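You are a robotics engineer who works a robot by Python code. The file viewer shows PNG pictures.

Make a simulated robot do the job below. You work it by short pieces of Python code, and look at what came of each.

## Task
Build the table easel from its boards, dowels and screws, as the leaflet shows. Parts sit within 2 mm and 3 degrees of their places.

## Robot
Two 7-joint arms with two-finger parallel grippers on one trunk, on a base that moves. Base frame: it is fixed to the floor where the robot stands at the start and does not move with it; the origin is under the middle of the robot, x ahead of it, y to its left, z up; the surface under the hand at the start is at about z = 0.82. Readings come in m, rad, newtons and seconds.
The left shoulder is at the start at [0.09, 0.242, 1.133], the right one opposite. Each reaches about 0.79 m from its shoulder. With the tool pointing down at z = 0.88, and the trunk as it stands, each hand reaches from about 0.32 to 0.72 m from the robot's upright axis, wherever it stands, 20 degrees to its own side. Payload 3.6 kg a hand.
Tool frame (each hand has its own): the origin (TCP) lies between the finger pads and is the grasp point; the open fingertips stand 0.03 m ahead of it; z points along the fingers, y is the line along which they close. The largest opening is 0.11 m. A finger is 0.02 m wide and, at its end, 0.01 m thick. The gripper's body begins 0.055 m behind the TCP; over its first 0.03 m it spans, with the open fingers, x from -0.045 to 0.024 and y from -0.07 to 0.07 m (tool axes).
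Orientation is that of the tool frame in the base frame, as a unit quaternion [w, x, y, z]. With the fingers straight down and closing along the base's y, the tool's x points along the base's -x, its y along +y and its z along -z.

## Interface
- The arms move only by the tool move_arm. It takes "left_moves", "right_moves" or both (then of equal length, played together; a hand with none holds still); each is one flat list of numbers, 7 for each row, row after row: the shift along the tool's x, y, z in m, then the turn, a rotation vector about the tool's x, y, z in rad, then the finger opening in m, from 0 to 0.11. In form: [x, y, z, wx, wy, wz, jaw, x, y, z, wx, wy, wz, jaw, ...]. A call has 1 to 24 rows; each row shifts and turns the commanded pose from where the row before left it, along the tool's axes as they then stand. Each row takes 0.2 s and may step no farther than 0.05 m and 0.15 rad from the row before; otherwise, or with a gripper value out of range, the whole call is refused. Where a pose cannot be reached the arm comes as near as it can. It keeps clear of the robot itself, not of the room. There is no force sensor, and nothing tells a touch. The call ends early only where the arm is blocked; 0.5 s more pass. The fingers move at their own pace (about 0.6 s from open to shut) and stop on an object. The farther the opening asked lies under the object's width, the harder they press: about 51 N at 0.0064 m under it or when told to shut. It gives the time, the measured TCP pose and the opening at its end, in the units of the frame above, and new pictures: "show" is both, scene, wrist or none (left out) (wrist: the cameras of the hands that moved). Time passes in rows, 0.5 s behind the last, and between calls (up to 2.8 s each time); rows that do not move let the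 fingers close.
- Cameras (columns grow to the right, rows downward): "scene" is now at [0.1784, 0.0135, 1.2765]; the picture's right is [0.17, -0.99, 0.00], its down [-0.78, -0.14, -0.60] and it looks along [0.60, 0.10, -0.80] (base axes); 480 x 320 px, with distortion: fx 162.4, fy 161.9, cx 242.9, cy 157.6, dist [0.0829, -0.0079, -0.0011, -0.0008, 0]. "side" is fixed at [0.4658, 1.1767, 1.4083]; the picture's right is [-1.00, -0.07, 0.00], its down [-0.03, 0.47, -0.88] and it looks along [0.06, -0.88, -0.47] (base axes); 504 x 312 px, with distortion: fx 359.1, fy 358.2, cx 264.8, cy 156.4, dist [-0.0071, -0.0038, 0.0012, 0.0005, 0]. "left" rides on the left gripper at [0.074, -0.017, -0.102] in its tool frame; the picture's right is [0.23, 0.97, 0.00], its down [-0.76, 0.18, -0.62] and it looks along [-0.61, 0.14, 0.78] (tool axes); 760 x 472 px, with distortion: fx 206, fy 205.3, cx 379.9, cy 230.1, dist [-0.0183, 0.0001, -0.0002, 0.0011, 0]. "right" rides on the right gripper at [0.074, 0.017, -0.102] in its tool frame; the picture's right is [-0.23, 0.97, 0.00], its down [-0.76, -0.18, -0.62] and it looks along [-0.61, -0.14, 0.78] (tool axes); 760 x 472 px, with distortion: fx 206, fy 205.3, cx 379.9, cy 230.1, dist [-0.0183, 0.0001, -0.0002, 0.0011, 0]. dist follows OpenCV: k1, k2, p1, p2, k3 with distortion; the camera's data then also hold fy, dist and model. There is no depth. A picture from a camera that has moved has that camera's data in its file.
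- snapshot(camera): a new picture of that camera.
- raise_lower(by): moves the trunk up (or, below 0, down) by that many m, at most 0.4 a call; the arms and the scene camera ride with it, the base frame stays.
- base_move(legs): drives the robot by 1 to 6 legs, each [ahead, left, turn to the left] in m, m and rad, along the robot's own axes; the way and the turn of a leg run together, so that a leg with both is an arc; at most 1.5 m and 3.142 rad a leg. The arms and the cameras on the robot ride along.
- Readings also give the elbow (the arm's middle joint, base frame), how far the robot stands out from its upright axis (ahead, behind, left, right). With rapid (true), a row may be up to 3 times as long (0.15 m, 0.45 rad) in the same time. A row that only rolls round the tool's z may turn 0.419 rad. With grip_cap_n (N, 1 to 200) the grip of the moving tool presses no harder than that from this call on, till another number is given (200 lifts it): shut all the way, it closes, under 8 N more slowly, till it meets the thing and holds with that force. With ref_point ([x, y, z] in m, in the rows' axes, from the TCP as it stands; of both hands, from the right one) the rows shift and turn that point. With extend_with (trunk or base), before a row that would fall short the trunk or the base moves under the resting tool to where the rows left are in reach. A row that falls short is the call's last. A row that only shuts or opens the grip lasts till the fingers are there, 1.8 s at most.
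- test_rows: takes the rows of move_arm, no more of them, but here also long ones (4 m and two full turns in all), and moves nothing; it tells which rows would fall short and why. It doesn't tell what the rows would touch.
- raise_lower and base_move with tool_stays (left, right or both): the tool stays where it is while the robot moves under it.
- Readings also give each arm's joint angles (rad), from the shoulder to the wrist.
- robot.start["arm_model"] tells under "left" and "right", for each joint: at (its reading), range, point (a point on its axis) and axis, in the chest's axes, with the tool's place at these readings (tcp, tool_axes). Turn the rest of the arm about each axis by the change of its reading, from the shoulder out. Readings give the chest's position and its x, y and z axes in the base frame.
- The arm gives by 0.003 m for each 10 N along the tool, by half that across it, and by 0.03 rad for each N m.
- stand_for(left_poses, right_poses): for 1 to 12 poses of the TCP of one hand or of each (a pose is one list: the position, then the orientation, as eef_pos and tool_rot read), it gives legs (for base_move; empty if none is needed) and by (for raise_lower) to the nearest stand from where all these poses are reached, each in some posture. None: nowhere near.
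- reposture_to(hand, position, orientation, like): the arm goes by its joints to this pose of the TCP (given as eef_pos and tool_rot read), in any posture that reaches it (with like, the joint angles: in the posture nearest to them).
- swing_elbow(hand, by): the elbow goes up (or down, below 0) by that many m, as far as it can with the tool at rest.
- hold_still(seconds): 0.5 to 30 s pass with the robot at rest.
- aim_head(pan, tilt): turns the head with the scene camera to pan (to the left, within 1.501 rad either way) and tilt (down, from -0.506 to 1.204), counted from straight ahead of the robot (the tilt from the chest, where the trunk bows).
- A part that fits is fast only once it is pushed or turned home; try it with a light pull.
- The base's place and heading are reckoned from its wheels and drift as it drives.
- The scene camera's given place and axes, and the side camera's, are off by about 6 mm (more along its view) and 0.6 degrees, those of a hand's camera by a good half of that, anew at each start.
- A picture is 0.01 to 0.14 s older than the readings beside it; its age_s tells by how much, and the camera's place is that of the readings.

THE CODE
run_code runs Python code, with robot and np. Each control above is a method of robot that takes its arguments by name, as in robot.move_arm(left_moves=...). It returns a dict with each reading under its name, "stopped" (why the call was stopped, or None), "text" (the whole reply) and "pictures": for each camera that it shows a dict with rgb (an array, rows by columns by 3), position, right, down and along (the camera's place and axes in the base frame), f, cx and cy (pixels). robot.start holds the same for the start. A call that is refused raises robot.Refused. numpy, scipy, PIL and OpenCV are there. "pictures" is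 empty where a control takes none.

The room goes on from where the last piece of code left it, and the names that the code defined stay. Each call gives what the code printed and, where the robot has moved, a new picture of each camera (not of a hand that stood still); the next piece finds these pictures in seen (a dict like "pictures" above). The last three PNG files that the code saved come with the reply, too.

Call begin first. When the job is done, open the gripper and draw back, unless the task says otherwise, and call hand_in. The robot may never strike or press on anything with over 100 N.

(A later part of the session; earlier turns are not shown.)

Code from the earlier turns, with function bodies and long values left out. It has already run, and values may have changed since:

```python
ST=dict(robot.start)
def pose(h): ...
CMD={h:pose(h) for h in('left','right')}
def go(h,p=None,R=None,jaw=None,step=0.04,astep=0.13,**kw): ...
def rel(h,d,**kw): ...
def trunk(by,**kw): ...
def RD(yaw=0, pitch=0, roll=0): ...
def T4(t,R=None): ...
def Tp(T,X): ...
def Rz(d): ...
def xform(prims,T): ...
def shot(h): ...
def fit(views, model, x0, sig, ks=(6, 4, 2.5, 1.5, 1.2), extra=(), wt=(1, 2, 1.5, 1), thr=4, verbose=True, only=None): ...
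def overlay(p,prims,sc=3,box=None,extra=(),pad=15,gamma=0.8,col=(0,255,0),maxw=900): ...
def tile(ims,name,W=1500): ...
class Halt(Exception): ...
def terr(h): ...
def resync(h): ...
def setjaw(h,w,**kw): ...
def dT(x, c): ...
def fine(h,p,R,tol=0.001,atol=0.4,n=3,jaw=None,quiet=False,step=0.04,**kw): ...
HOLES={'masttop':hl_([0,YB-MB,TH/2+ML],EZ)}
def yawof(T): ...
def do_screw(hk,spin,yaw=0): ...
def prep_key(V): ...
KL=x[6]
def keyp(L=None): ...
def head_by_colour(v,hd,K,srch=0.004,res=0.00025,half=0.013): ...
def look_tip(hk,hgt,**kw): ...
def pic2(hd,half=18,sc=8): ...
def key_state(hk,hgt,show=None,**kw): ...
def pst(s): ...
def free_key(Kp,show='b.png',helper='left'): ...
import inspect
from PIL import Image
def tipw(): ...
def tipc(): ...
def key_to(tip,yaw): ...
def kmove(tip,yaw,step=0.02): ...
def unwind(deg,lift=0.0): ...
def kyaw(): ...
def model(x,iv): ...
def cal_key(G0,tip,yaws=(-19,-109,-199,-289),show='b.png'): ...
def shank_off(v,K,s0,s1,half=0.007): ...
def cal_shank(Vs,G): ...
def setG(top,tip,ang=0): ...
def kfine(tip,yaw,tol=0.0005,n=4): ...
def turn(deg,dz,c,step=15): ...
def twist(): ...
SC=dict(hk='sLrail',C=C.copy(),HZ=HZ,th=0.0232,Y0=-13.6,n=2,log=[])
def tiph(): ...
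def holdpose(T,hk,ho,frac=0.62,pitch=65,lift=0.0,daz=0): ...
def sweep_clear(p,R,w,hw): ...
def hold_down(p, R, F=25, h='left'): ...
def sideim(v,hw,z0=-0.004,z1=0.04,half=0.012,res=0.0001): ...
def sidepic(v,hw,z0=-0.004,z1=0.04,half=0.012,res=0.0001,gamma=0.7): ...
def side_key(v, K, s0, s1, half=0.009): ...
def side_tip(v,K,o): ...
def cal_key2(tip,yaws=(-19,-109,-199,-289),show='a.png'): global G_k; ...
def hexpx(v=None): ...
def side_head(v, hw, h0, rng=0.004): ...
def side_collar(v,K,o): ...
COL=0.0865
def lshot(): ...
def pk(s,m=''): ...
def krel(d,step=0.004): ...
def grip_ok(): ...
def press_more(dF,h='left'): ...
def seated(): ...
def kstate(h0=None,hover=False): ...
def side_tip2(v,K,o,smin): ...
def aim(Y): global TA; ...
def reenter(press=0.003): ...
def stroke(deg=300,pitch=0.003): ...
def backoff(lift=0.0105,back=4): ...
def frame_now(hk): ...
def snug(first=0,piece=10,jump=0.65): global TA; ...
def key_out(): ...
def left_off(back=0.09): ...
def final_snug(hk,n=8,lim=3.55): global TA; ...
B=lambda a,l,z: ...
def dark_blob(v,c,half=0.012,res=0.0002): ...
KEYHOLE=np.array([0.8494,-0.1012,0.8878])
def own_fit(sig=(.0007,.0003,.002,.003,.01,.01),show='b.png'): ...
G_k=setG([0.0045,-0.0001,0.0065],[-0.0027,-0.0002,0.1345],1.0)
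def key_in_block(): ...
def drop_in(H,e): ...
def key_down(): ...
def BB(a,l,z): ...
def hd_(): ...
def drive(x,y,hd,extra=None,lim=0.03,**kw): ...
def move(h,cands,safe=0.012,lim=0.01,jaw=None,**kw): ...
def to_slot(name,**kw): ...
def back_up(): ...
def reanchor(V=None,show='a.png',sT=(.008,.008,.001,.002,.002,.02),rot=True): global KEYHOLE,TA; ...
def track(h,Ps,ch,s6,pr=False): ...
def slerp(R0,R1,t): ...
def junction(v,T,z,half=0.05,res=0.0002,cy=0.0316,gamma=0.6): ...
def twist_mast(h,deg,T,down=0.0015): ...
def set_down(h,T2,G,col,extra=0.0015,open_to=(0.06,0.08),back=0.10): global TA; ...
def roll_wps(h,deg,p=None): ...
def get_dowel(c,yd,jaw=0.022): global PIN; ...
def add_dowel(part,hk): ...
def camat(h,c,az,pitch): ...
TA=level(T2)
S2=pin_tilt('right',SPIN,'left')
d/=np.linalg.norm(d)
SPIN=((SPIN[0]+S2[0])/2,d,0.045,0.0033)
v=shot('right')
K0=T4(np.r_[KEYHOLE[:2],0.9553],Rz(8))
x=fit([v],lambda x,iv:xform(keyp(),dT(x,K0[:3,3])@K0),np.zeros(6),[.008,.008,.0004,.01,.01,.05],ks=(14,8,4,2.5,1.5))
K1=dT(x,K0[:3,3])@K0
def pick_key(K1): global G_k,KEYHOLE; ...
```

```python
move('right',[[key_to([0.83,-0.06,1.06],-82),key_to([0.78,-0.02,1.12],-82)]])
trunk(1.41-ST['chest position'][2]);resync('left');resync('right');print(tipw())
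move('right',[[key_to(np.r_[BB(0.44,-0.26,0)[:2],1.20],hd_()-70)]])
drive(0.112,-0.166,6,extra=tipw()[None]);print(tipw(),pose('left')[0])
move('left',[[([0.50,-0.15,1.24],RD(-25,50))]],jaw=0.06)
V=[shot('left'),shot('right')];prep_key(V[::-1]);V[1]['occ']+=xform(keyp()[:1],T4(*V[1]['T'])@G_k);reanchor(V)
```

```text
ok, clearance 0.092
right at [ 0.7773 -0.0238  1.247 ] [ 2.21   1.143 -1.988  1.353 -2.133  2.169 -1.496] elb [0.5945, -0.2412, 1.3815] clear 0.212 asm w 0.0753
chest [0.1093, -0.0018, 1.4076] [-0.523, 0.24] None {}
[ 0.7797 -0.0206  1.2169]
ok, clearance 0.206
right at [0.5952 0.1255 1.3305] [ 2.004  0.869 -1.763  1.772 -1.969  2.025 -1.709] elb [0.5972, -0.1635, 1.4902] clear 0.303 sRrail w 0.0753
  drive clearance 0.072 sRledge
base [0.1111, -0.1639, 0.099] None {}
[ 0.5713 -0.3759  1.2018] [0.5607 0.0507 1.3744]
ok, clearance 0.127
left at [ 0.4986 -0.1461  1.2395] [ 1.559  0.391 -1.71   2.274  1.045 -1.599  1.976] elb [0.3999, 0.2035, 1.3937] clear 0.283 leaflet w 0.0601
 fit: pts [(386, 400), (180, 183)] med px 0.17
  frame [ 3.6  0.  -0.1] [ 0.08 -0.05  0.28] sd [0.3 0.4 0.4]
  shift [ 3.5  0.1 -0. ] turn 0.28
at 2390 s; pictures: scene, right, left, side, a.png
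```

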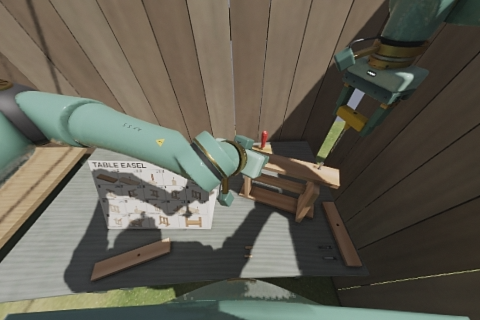

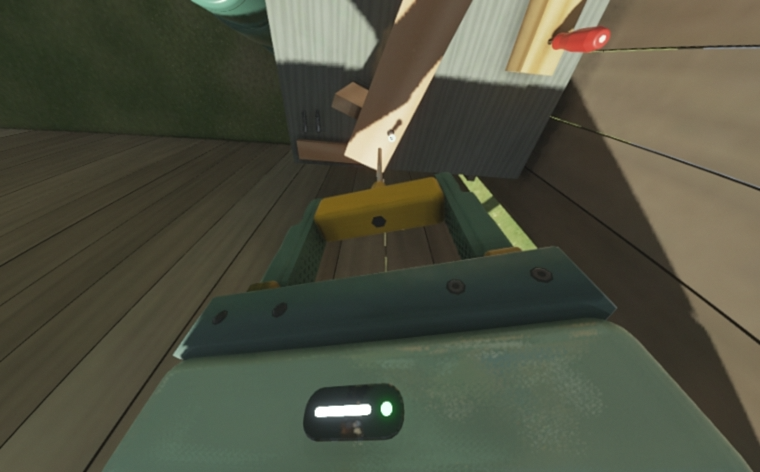

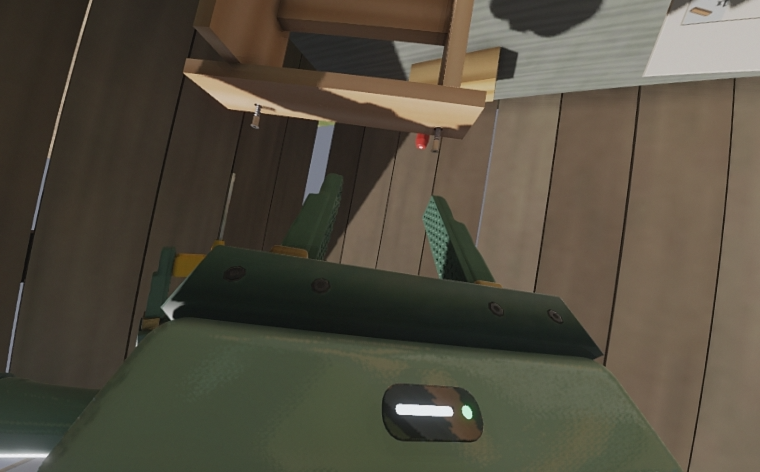

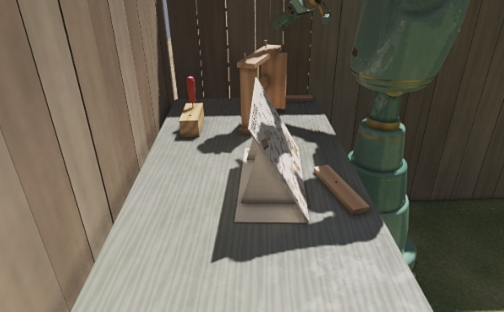

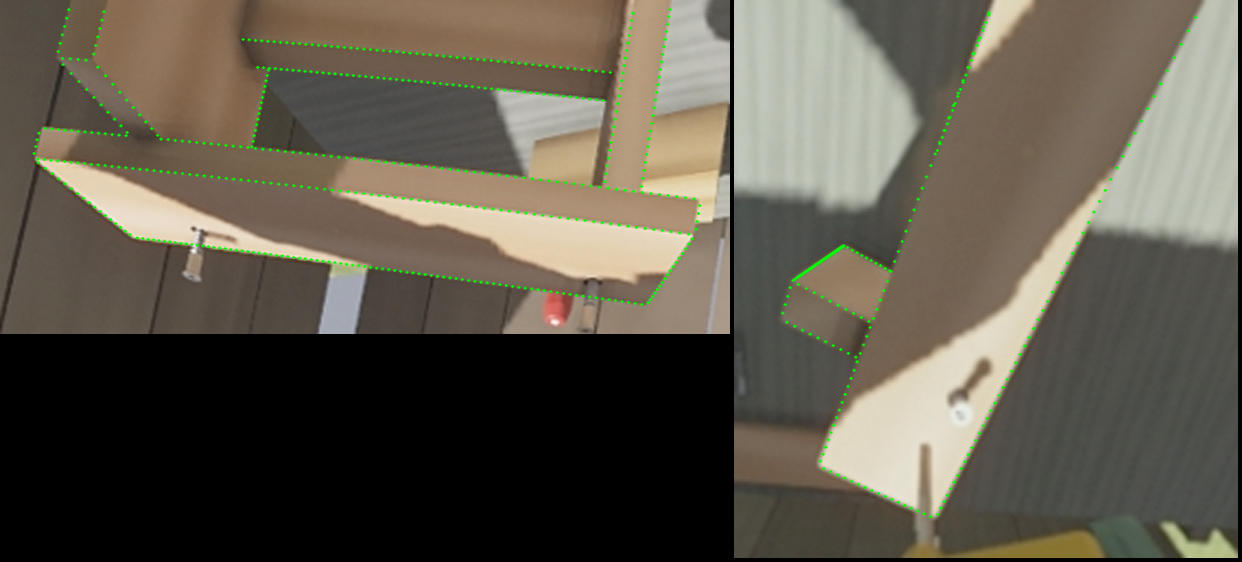

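```python
def setup_hold(hk,ho,frac=0.62,F=35,pitch=60):
    pH,RH=holdpose(TA,hk,ho,frac,pitch);f=RH[:,2]*[1,1,0];f/=np.linalg.norm(f);print('sweep',round(sweep_clear(pH,RH,0.06,Tp(TA,HOLES[hk][1])),3))
    move('left',[[(pH-f*0.05+[0,0,0.04],RH),(pH+[0,0,0.02],RH)]],jaw=0.06,safe=0.003,lim=0.003);resync('left');hold_down(pH,RH,F=F)
    for i in range(3): lshot()
def recal_key(tip,yaws=(-19,-109,-199,-289)):
    global G_k
    pts,dz=cal_key2(tip,yaws);a=pts[0]-pts[1];top0=G_k[:3,3];z1=Tp(G_k,[0,0,-KL])[2]-dz
    d=0.5*(pts[0]-top0)/np.linalg.norm(pts[0]-top0)+0.5*a/np.linalg.norm(a);d/=np.linalg.norm(d);tp=pts[0]+d*(z1-pts[0][2])/d[2]
    G_k=setG(tp-d*KL,tp,0);print('tip',(tp*1000).round(1),'top',(G_k[:3,3]*1000).round(1))
hk='sRledge';hw=Tp(TA,HOLES[hk][1]);kmove(hw+[0,0,0.06],kyaw(),step=0.03)
setup_hold('sRledge','sRrail')
recal_key(hw+[0,0,0.045])
```

```text
sweep 0.051
ok, clearance 0.018
left at [ 0.5821 -0.2198  1.1402] [ 1.333  0.031 -1.869  1.693  0.642 -1.562  2.189] elb [0.4111, 0.0919, 1.3202] clear 0.157 asm w 0.0601
  hold: z above nominal 2.0 mm, lag [0.5 0.5 6. ] F~31
  offs [0.6  0.75 4.85 4.  ] sol [0.13 2.67 2.55] res [-0.18  0.18 -0.18  0.18]
  tip dz [ 0.9  0.6 -4.3 -4.3]
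  offs [4.95 5.   4.15 4.2 ] sol [-0.1  -0.55  4.58] res [ 0.03 -0.03  0.03 -0.03]
tip [  3.    3.5 130.5] top [ 1.8 -2.9  2.5]
at 2403 s; pictures: scene, right, left, side, a.png
```

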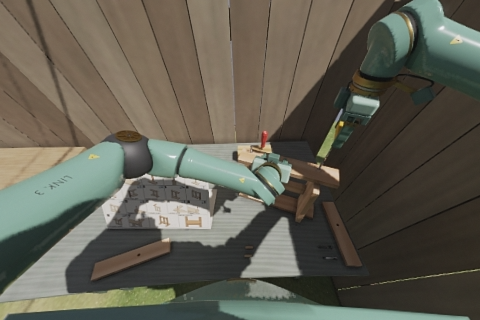

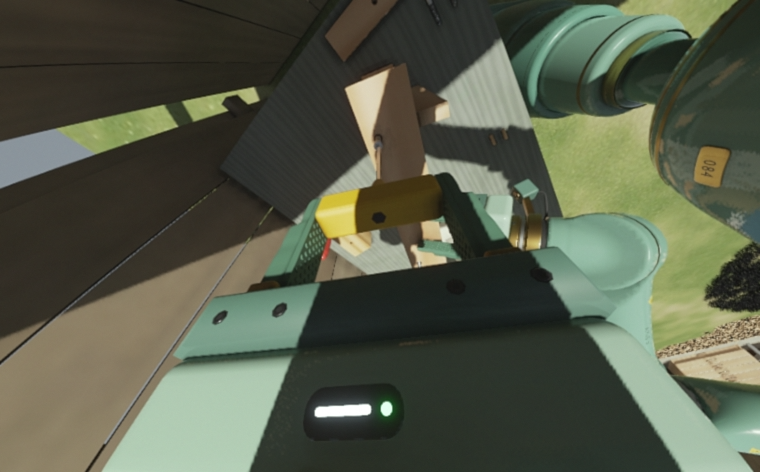

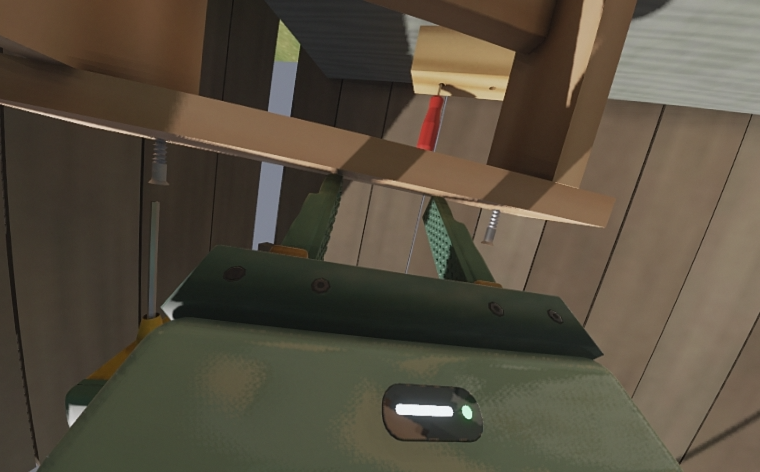

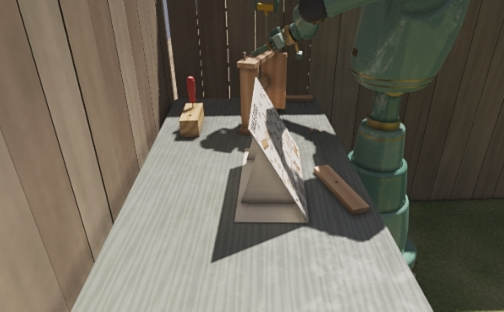

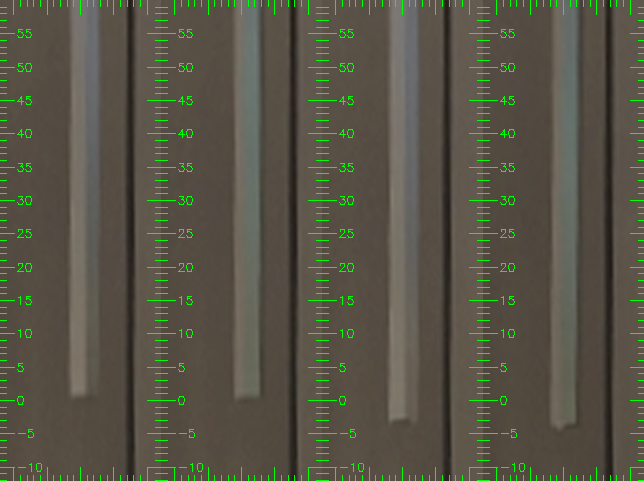

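```python
print(ST['right_width'])
exec(inspect.getsource(side_key).replace('half=0.009','half=0.0052'))
G_k=setG([0.002,0,0.0045],[0.0029,0.0004,0.1327],0);print(hexpx())
recal_key(hw+[0,0,0.045],yaws=(-289,-199,-109,-19));print(hexpx(),ST['right_width'])
```

```text
0.0748
[378.561  217.2927]
  offs [1.25 1.3  0.55 1.45] sol [0.33 0.13 1.14] res [ 0.24 -0.24  0.24 -0.24]
  tip dz [0.3 0.3 0.2 1.2]
  offs [1.35 1.25 0.45 1.65] sol [0.49 0.09 1.18] res [ 0.27 -0.28  0.27 -0.27]
tip [  3.2   0.5 132.4] top [2.4 0.  4.2]
[378.3605 217.1977] 0.0748
at 2410 s; pictures: scene, right, side, a.png
```

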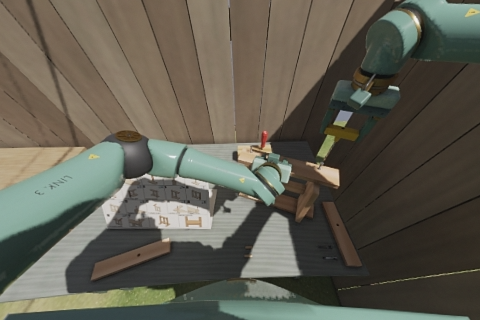

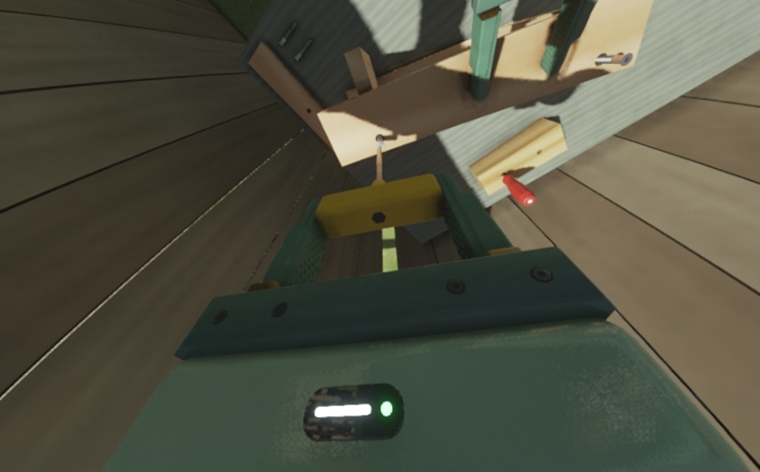

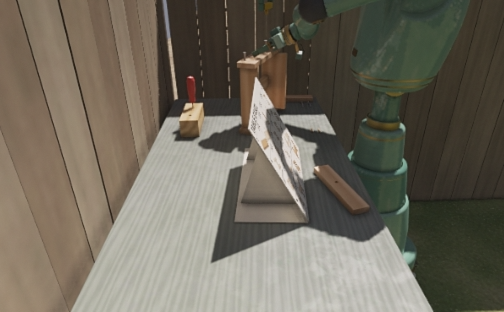

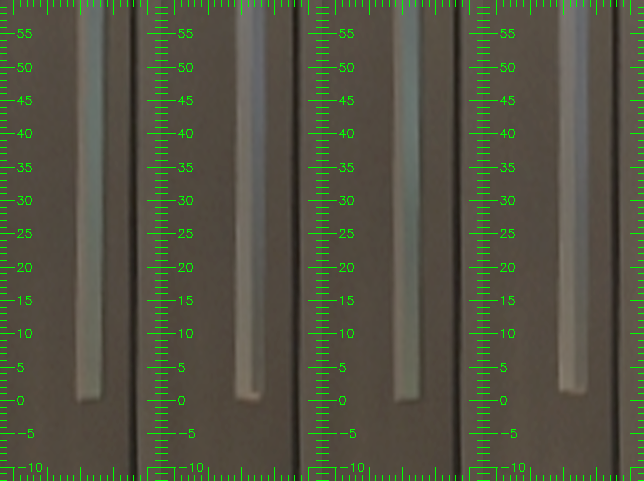

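```python
import inspect
hk='sRledge'
TA,y=frame_now(hk);hw=Tp(TA,HOLES[hk][1]);print(hw,y)
SC.update(hk=hk,HZ=hw[2],C=hw[:2]+SC['off'],hg=0.0295,ims=[],n=0,out=True,Y0=-4,b3=np.zeros(3),collar=False,zb=0,nz=0,hex=hexpx())
kmove(np.r_[SC['C'],SC['HZ']+0.0295+0.005],-2)
k=kstate(hover=True);pk(k);print(SC['zb'],k['u'])
s=key_state(hk,0.0295,helper=None,show='b.png');pst(s)
Image.fromarray(sidepic(kstate.v,np.r_[SC['C'],SC['HZ']],z1=0.05)).save('a.png')
```

```text
[ 0.5896 -0.3796  1.1004] -12.760305681889657
 head 30.6 c 1.4 depth -5.2 du -0.1 lag [-0.2  1.2  0.7] twist -0.19
0.0005999999999999933 [-0.7983 -0.6022]
  tip h 35.0 head 29.2 off [ 0.3 -0.3] lag [0.2 1.1 0.7] frame [ 589.7 -378.3] -12.76 w 0.0748
at 2411 s; pictures: scene, right, side, b.png, a.png
```

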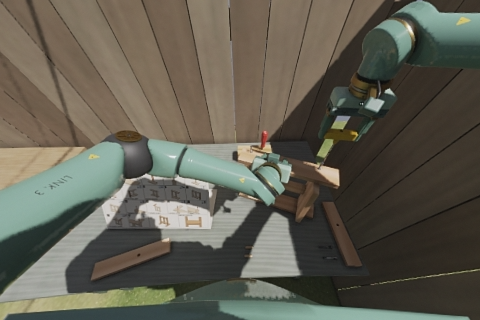

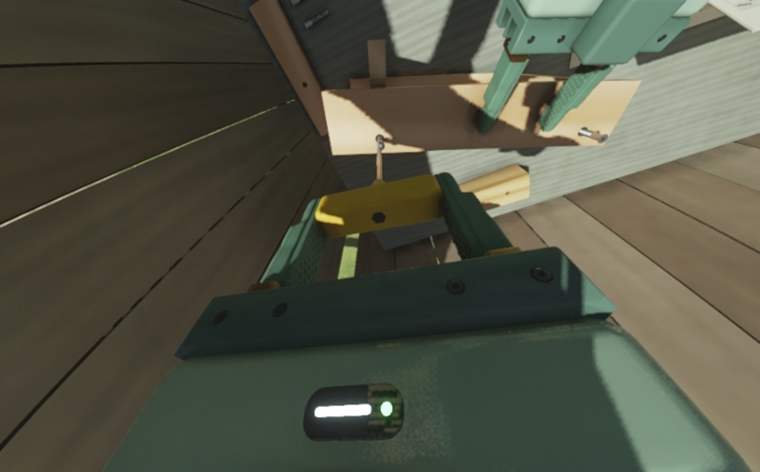

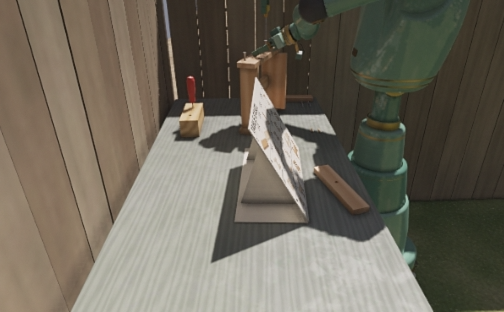

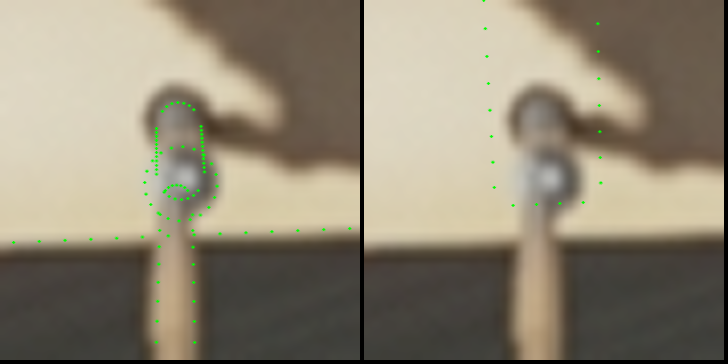

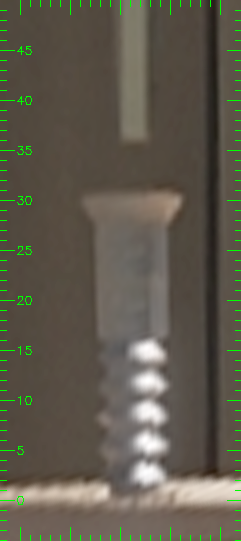

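```python
SC['hg']=0.0306
try:
    stroke()
except Halt as e: print('HALT',e)
```

```text
stroke 1 tries 0/0/1 deg 300 from 30.3 frame [ 589.3 -379.6] -12.79 b [ 0.2  0.5 -0.5] | head 27.9 c 0.6 depth 3.8 du -0.0 lag [-2.2 -0.4  2.7] twist 0.59
at 2418 s; pictures: scene, right, side, a.png
```

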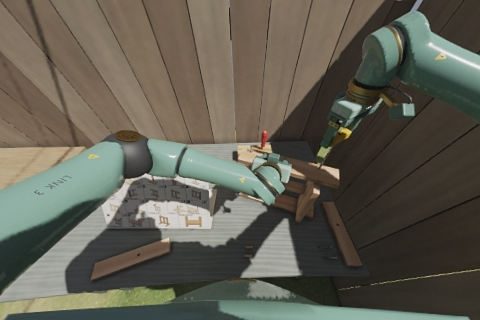

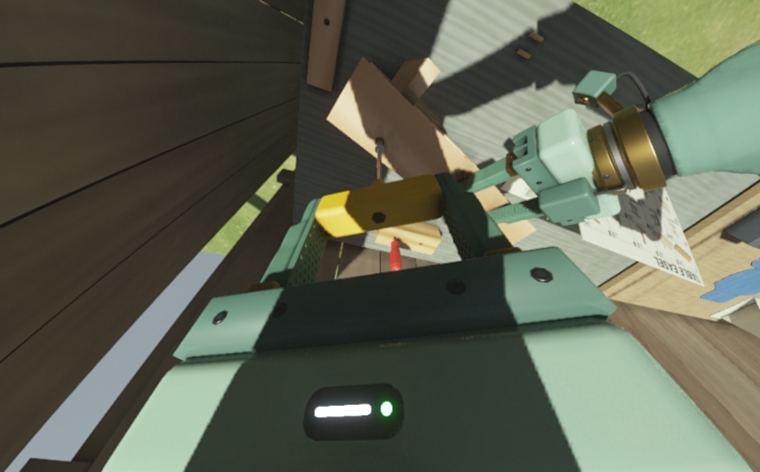

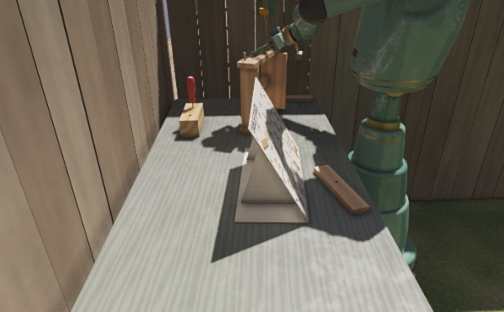

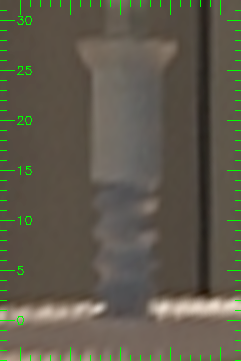

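```python
try:
    for i in range(5): stroke()
except Halt as e: print('HALT',e)
```

```text
stroke 2 tries 0/0/0 deg 300 from 27.8 frame [ 589.5 -379.5] -12.78 b [ 0.2  0.7 -0.9] | head 25.3 c 0.6 depth 3.1 du -0.2 lag [-1.  -0.1  3.6] twist 0.36
   miss head 25.3 c 0.2 depth -0.6 du -1.1 lag [-1.5  0.   7.2] twist 0.10
stroke 3 tries 1/0/0 deg 300 from 25.3 frame [ 589.4 -378.7] -12.78 b [ 0.7 -0.1 -1.3] | head 22.9 c 0.8 depth 3.0 du 0.7 lag [-1.1  0.1  4.2] twist 0.86
   miss head 22.8 c 0.4 depth -0.1 du 1.2 lag [-0.5 -0.2  7.1] twist -0.04
stroke 4 tries 1/0/0 deg 300 from 22.7 frame [ 588.5 -379.7] -12.77 b [ 0.6  0.4 -1.9] | head 20.2 c 0.2 depth 2.4 du 0.6 lag [-0.3 -0.1  5.2] twist 0.90
HALT aim does not settle
at 2471 s; pictures: scene, right, side, a.png
```

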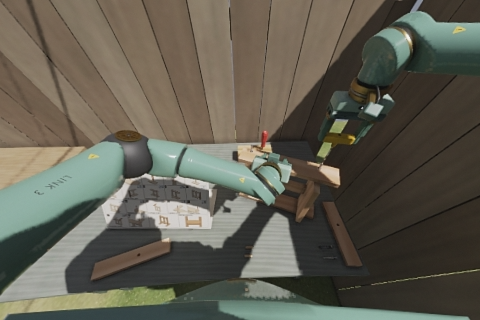

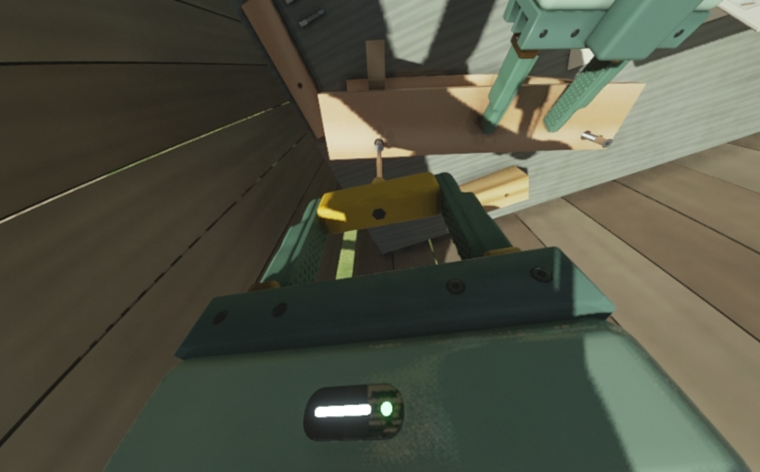

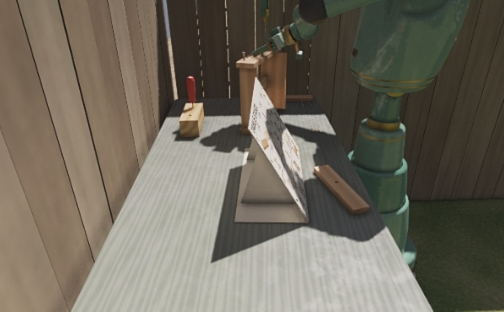

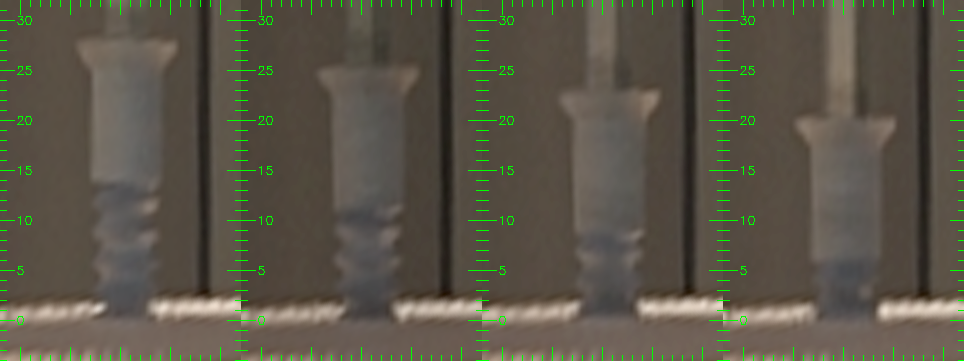

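```python
print(hexpx(),SC['hex'],ST['right_width'])
k=kstate(hover=True);pk(k);print(SC['zb'])
s=key_state('sRledge',SC['hg'],helper=None,show='b.png');pst(s)
Image.fromarray(sidepic(kstate.v,np.r_[SC['C'],SC['HZ']],z1=0.05)).save('a.png')
```

```text
[378.6849 213.6986] [378.3253 217.2169] 0.075
 head 19.8 c -0.2 depth -3.5 du 0.1 lag [-3.1  3.6  2.8] twist -0.05
0.0006678472018271003
  tip h 20.3 head 19.7 off [-0.7  0.5] lag [-2.3  0.8  2.7] frame [ 591.6 -380.1] -12.75 w 0.075
at 2471 s; pictures: b.png, a.png
```

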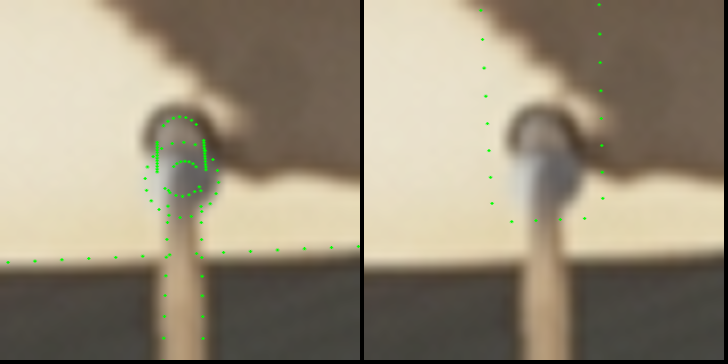

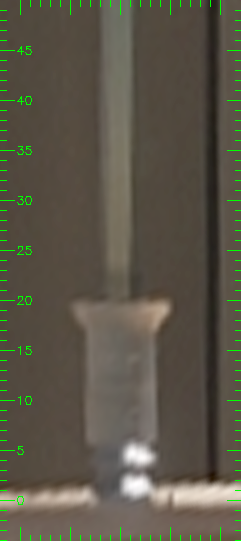

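```python
G=own_fit();print(terr('right'));print(G_k.round(4),G.round(4))
```

```text
key fit [ 0.3  0.   2.3 -0.6 18.9  2.2] tip [  5.7   0.6 134.6] top [2.4 0.  6.5] hex [378.6143 213.5857]
(array([-2.3,  0.8,  2.7]), array([ 1.2 ,  0.36, -0.05]))
[[-0.      1.     -0.0067  0.0024]
 [ 1.     -0.     -0.0042  0.    ]
 [-0.0042 -0.0067 -1.      0.0042]
 [ 0.      0.      0.      1.    ]] [[-0.0023  0.9997 -0.0255  0.0024]
 [ 1.      0.0021 -0.0048  0.    ]
 [-0.0047 -0.0255 -0.9997  0.0065]
 [ 0.      0.      0.      1.    ]]
at 2471 s; pictures: b.png
```

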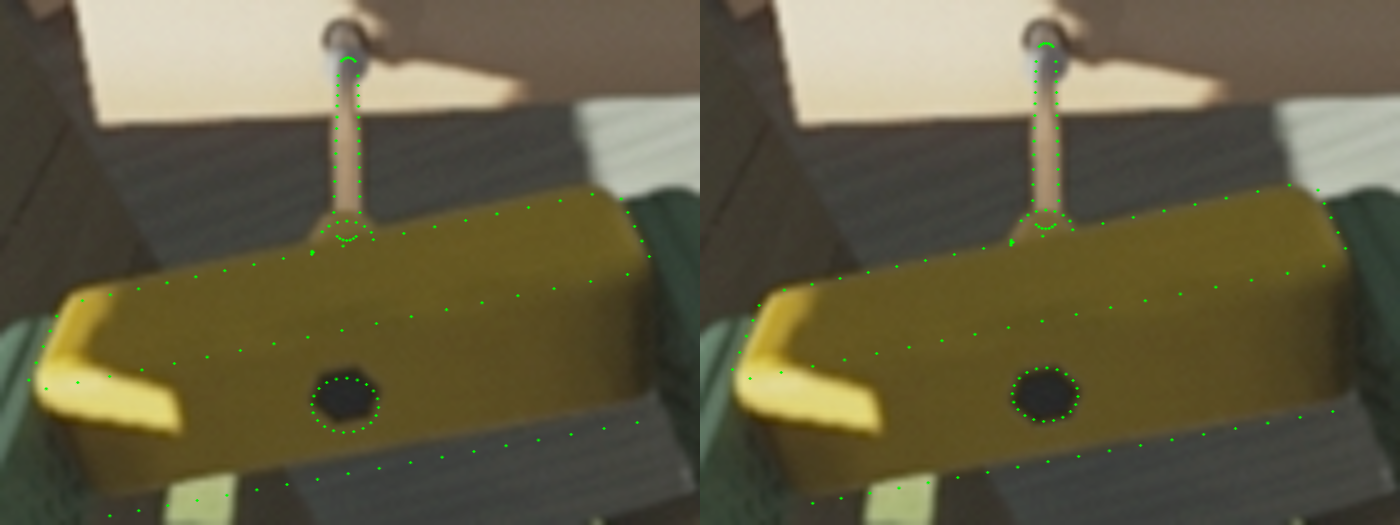

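```python
lag=tipw()-tipc();krel([lag[0]*0.7,lag[1]*0.7,0]);print(terr('right'))
krel([0,0,0.008],0.003);print(terr('right'),hexpx(),ST['right_width'])
v=lshot();Image.fromarray(sidepic(v,np.r_[SC['C'],SC['HZ']],z1=0.05)).save('a.png')
```

```text
(array([-1.7,  0.9,  2.2]), array([ 0.78,  0.32, -0.01]))
(array([-0.1, -0.4,  1.5]), array([-0.11,  0.02, -0.1 ])) [378.589  213.7671] 0.075
at 2472 s; pictures: scene, right, side, a.png
```

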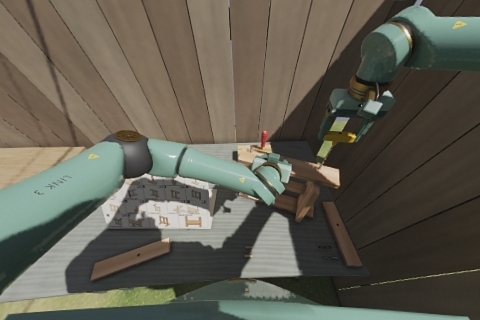

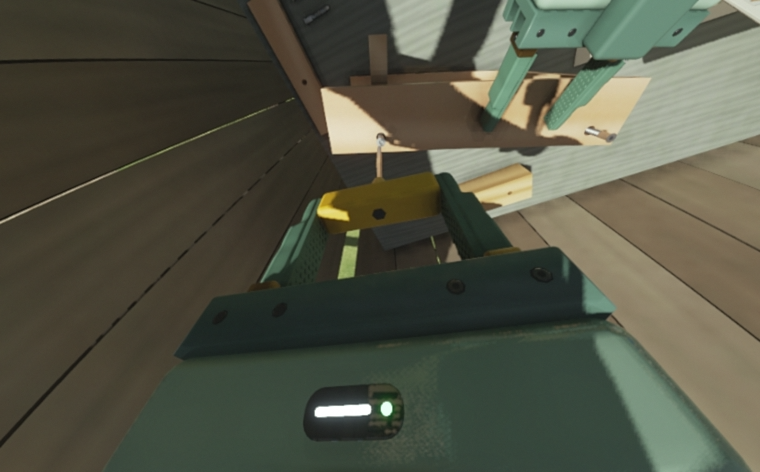

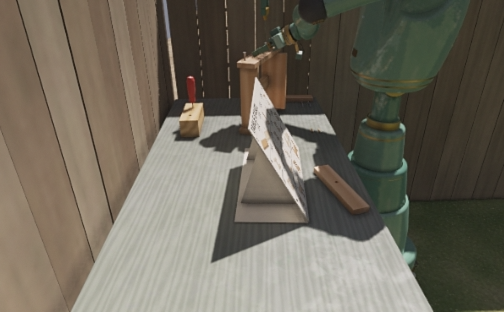

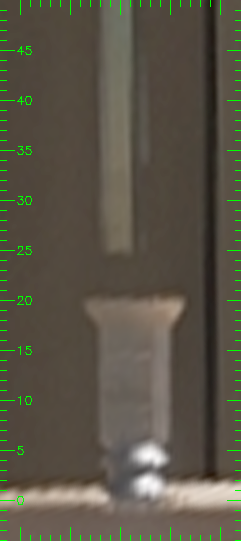

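```python
G_k=own_fit(show=None)
krel([0,0,0.01]);resync('right')
recal_key(np.r_[SC['C'],SC['HZ']+0.036]);print(hexpx(),kyaw())
```

```text
key fit [ -0.2  -0.    2.3   2.2  -1.1 -12.5] tip [  2.9   0.2 134.7] top [ 2.2 -0.   6.5] hex [378.5405 213.8108]
  offs [ 0.3  -0.05  0.85 -0.35] sol [-0.28  0.15  0.19] res [-0.39  0.39 -0.39  0.39]
  tip dz [-2.6 -2.3 -2.2 -2. ]
  offs [ 0.4  -0.15  0.85 -0.25] sol [-0.17  0.16  0.21] res [-0.41  0.41 -0.41  0.41]
tip [  2.6   0.4 137. ] top [2.2 0.1 8.8]
[378.6622 213.7568] -288.9996991976955
at 2480 s; pictures: scene, right, side, a.png
```

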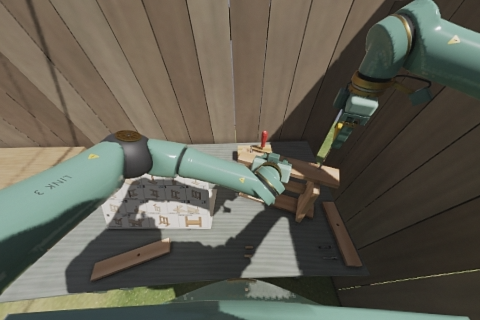

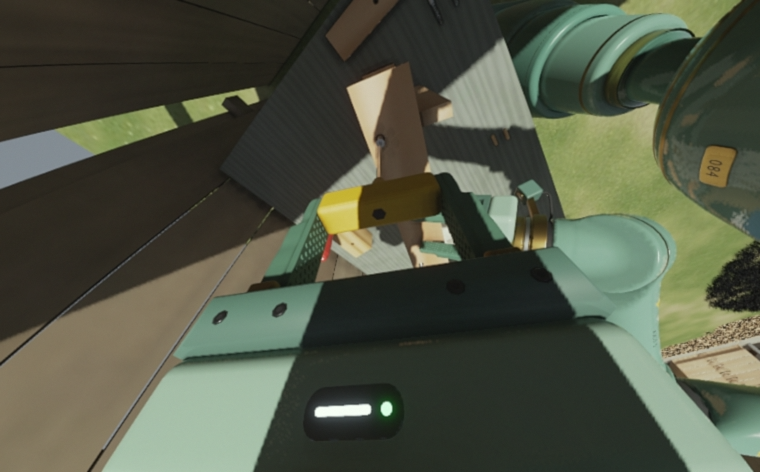

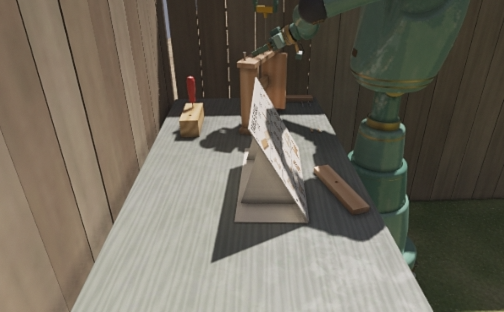

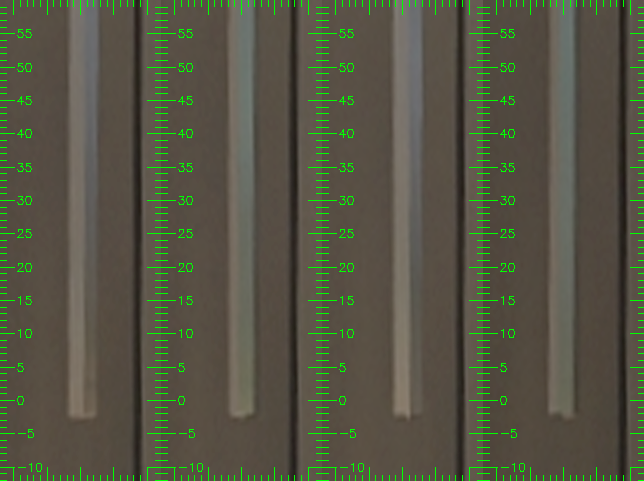

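```python
SC.update(hex=hexpx(),b3=np.zeros(3),zb=0,nz=0,out=True,hg=0.0202)
unwind(SC['Y0']-kyaw());print(SC['Y0'],kyaw())
try:
    for i in range(3): stroke()
except Halt as e: print('HALT',e)
```

```text
-3.996799177545654 -3.997561331526441
stroke 5 tries 0/0/0 deg 300 from 20.1 frame [ 589.3 -379.1] -12.91 b [-0.4 -0.1 -0.3] | head 17.6 c 1.0 depth 1.7 du 0.2 lag [0.4 0.2 3.5] twist 0.79
stroke 6 tries 0/0/1 deg 300 from 17.4 frame [ 589.5 -379.7] -12.79 b [-0.9 -0.2 -1. ] | head 14.8 c 1.2 depth 2.2 du 0.1 lag [0.3 0.5 3.3] twist 1.10
stroke 7 tries 0/0/1 deg 294 from 14.6 frame [ 589.2 -377.8] -12.86 b [-0.5 -0.7 -0.4] | head 12.0 c 1.4 depth 1.2 du 0.1 lag [-1.   0.6  3. ] twist 1.23
HALT stroke did not bite
at 2513 s; pictures: scene, right, side, a.png
```

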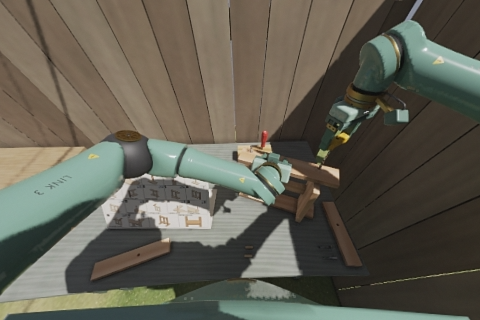

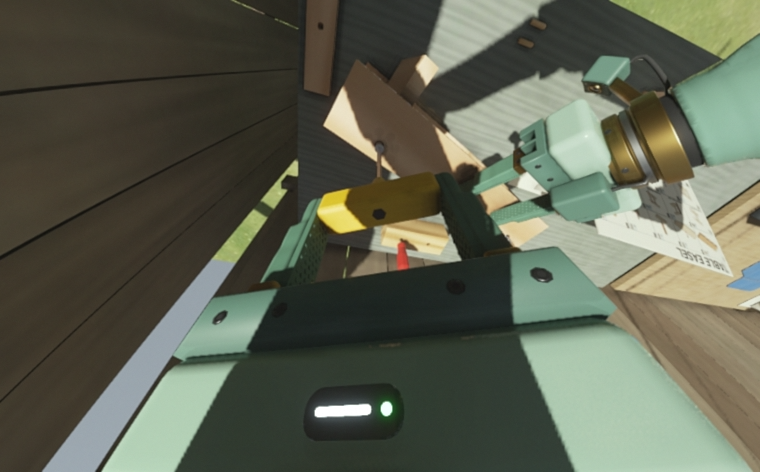

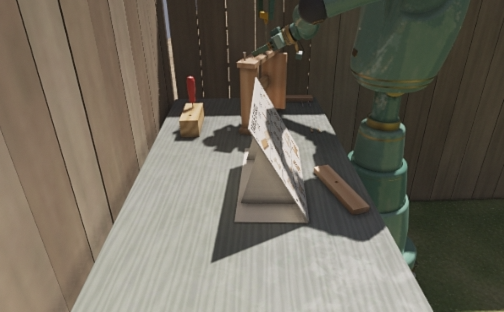

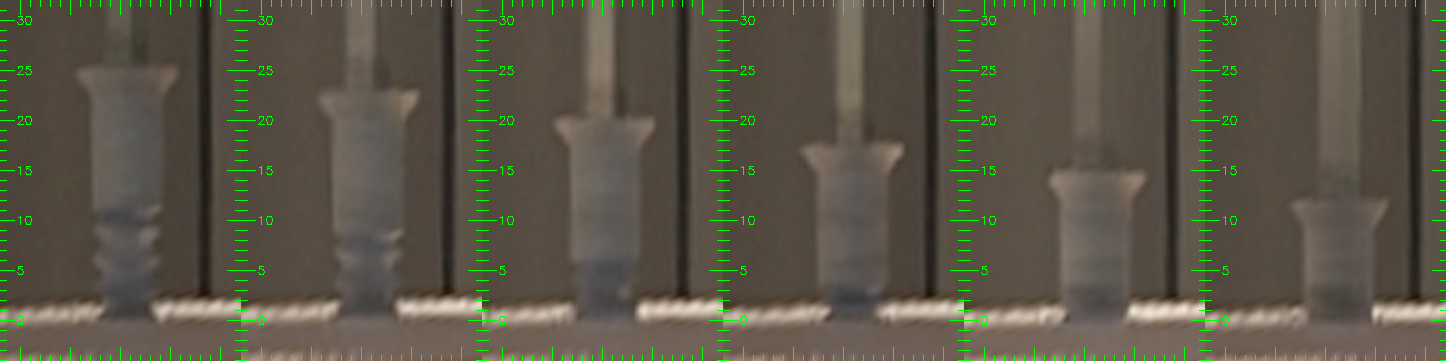

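```python
backoff();press_more(18)
v=lshot(); Image.fromarray(sidepic(v,np.r_[SC['C'],SC['HZ']],z1=0.14,res=0.0002,half=0.03)).save('a.png'); print(COL)
```

```text
left lag [ 1.7 -0.5  8.8]
0.0865
at 2518 s; pictures: scene, right, side, a.png
```

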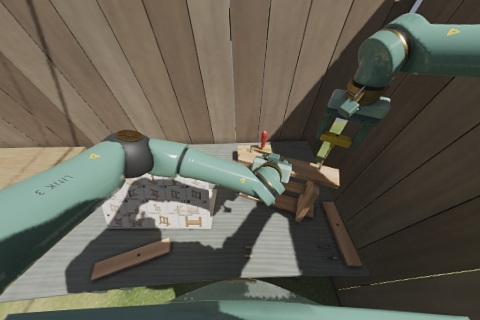

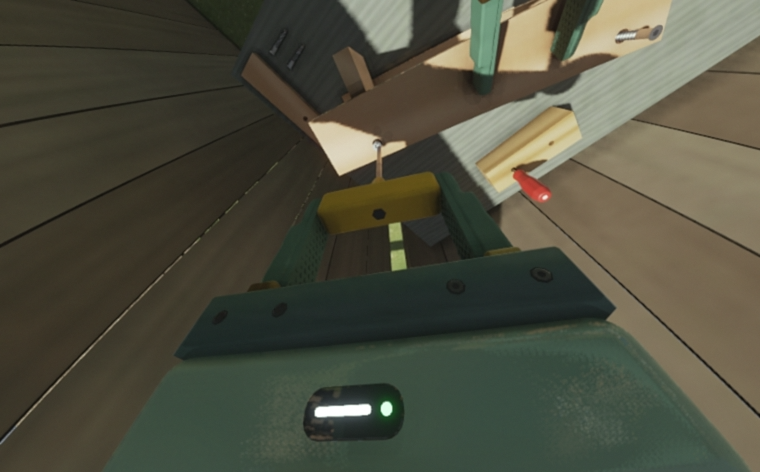

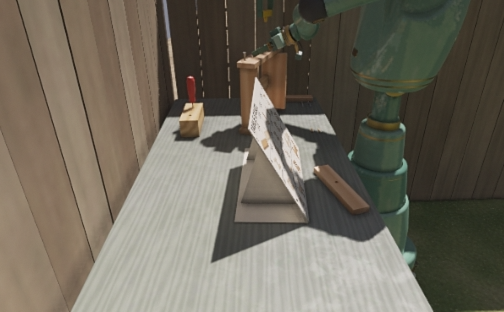

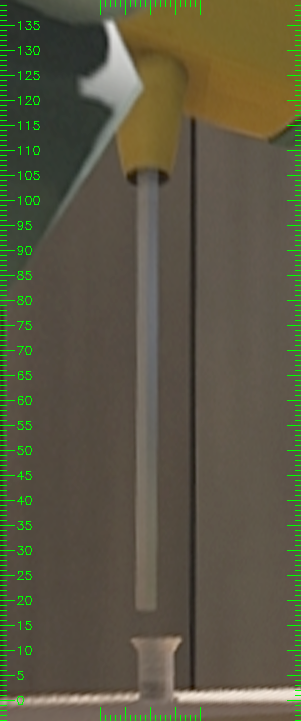

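```python
SC['collar']=True
k=kstate(hover=True);pk(k);print(k['tz'])
try:
    for i in range(3): stroke()
except Halt as e: print('HALT',e)
```

```text
head 12.5 c 1.0 depth -5.1 du 1.9 lag [0.5 1.  1.2] twist -0.30
0.017687221451683402
stroke 8 tries 0/0/0 deg 300 from 12.4 frame [ 589.5 -378.9] -12.93 b [-0.7 -1.   0. ] | head 9.8 c 0.8 depth 3.7 du 0.2 lag [0.1 0.9 3.2] twist 1.80
stroke 9 tries 0/0/0 deg 300 from 9.7 frame [ 589.2 -379.5] -12.87 b [-0.8 -0.8  0. ] | head 7.3 c 0.0 depth 4.1 du -0.2 lag [-0.5  1.7  3.2] twist 1.00
stroke 10 tries 0/0/0 deg 300 from 7.3 frame [ 589.7 -379.1] -12.96 b [-0.9 -0.4 -0.1] | head 4.8 c 0.8 depth 3.9 du 0.7 lag [-0.5  0.6  3.6] twist 1.61
at 2546 s; pictures: scene, right, side, a.png
```

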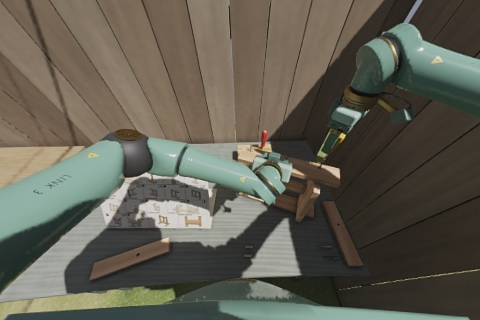

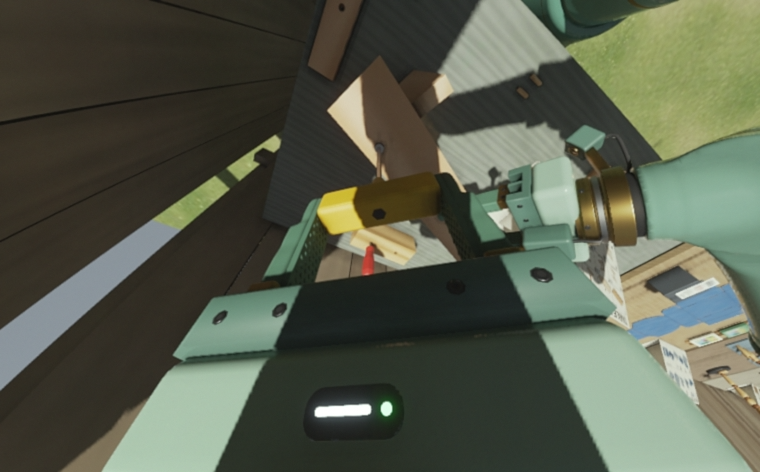

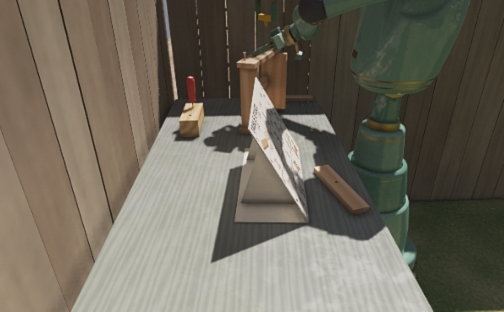

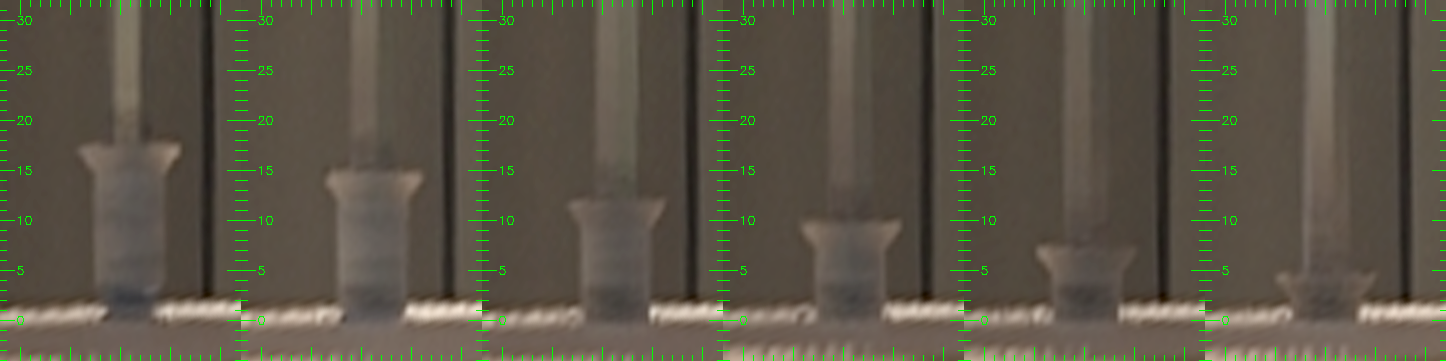

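```python
try:
    stroke()
    snug(120)
except Halt as e: print('HALT',e)
print(SC['hg'],kyaw())
```

```text
stroke 11 tries 0/1/3 deg 260 from 4.8 frame [ 589.  -378.1] -12.87 b [-0.1 -1.   2.2] | head 2.7 c 0.9 depth 3.5 du 0.1 lag [-1.8  1.5  1.4] twist 0.99
HALT key moved in the grip [378.6338 210.0423]
0.002683294075681269 -325.9999999999989
at 2559 s; pictures: scene, right, side, a.png
```

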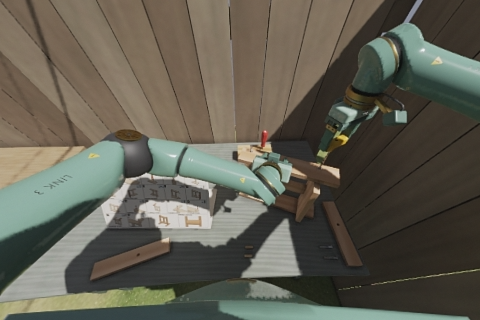

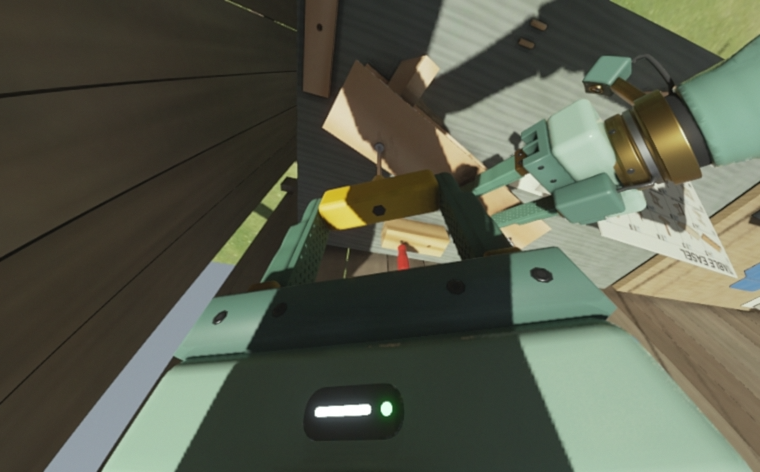

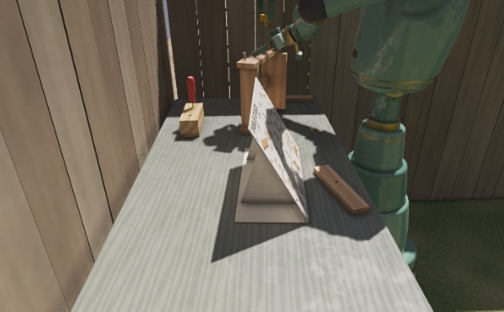

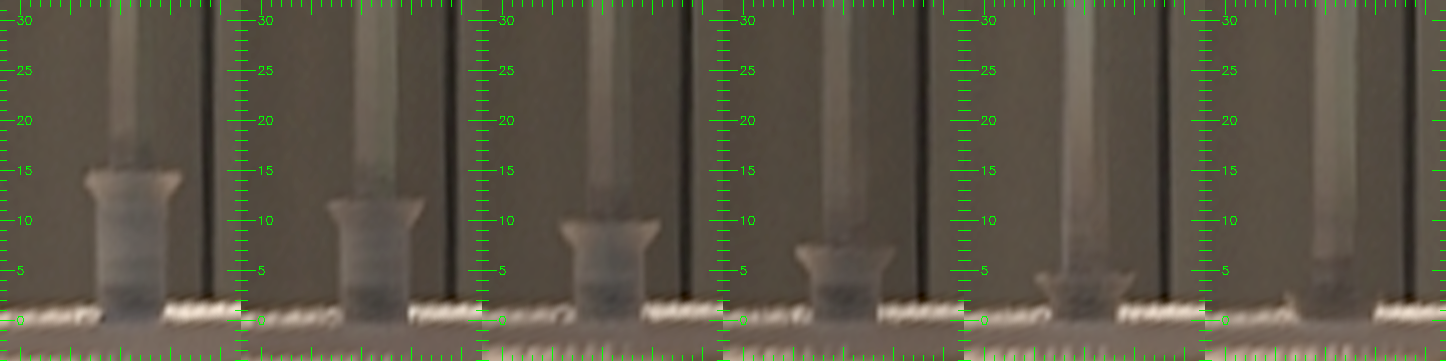

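```python
turn(-1.0,0,tipc()[:2]);lag=tipw()-tipc();print(lag*1000,twist());krel([lag[0]*0.6,lag[1]*0.6,-0.001])
setjaw('right',0.0,grip_cap_n=8);print(ST['right_width'],hexpx(),terr('right'))
for i in range(6):
    krel([0,0,-0.003],0.003);p=hexpx();print(ST['right_width'],p,terr('right'))
    if p[1]>216.5 or terr('right')[0][2]>10: break
setjaw('right',0.0,grip_cap_n=200);print(ST['right_width'],hexpx(),terr('right'))
```

```text
[-1.6679  1.4141  1.779 ] 0.22071508670059237
0.0756 [378.4865 210.1081] (array([1. , 0.8, 3.4]), array([0.36, 0.43, 0.11]))
0.0757 [378.52 210.16] (array([-1.9,  0. ,  5.9]), array([ 0.06, -0.23, -0.06]))
0.0757 [378.5571 210.3   ] (array([-1.7, -0.4,  8.9]), array([ 0.26, -0.16, -0.22]))
0.0756 [378.5143 210.4143] (array([-1.2,  0.1, 11.2]), array([-0.  , -0.15, -0.35]))
0.0749 [378.5 210.5] (array([-1. ,  0.6, 11.2]), array([ 0.02, -0.12, -0.23]))
at 2563 s; pictures: scene, side
```

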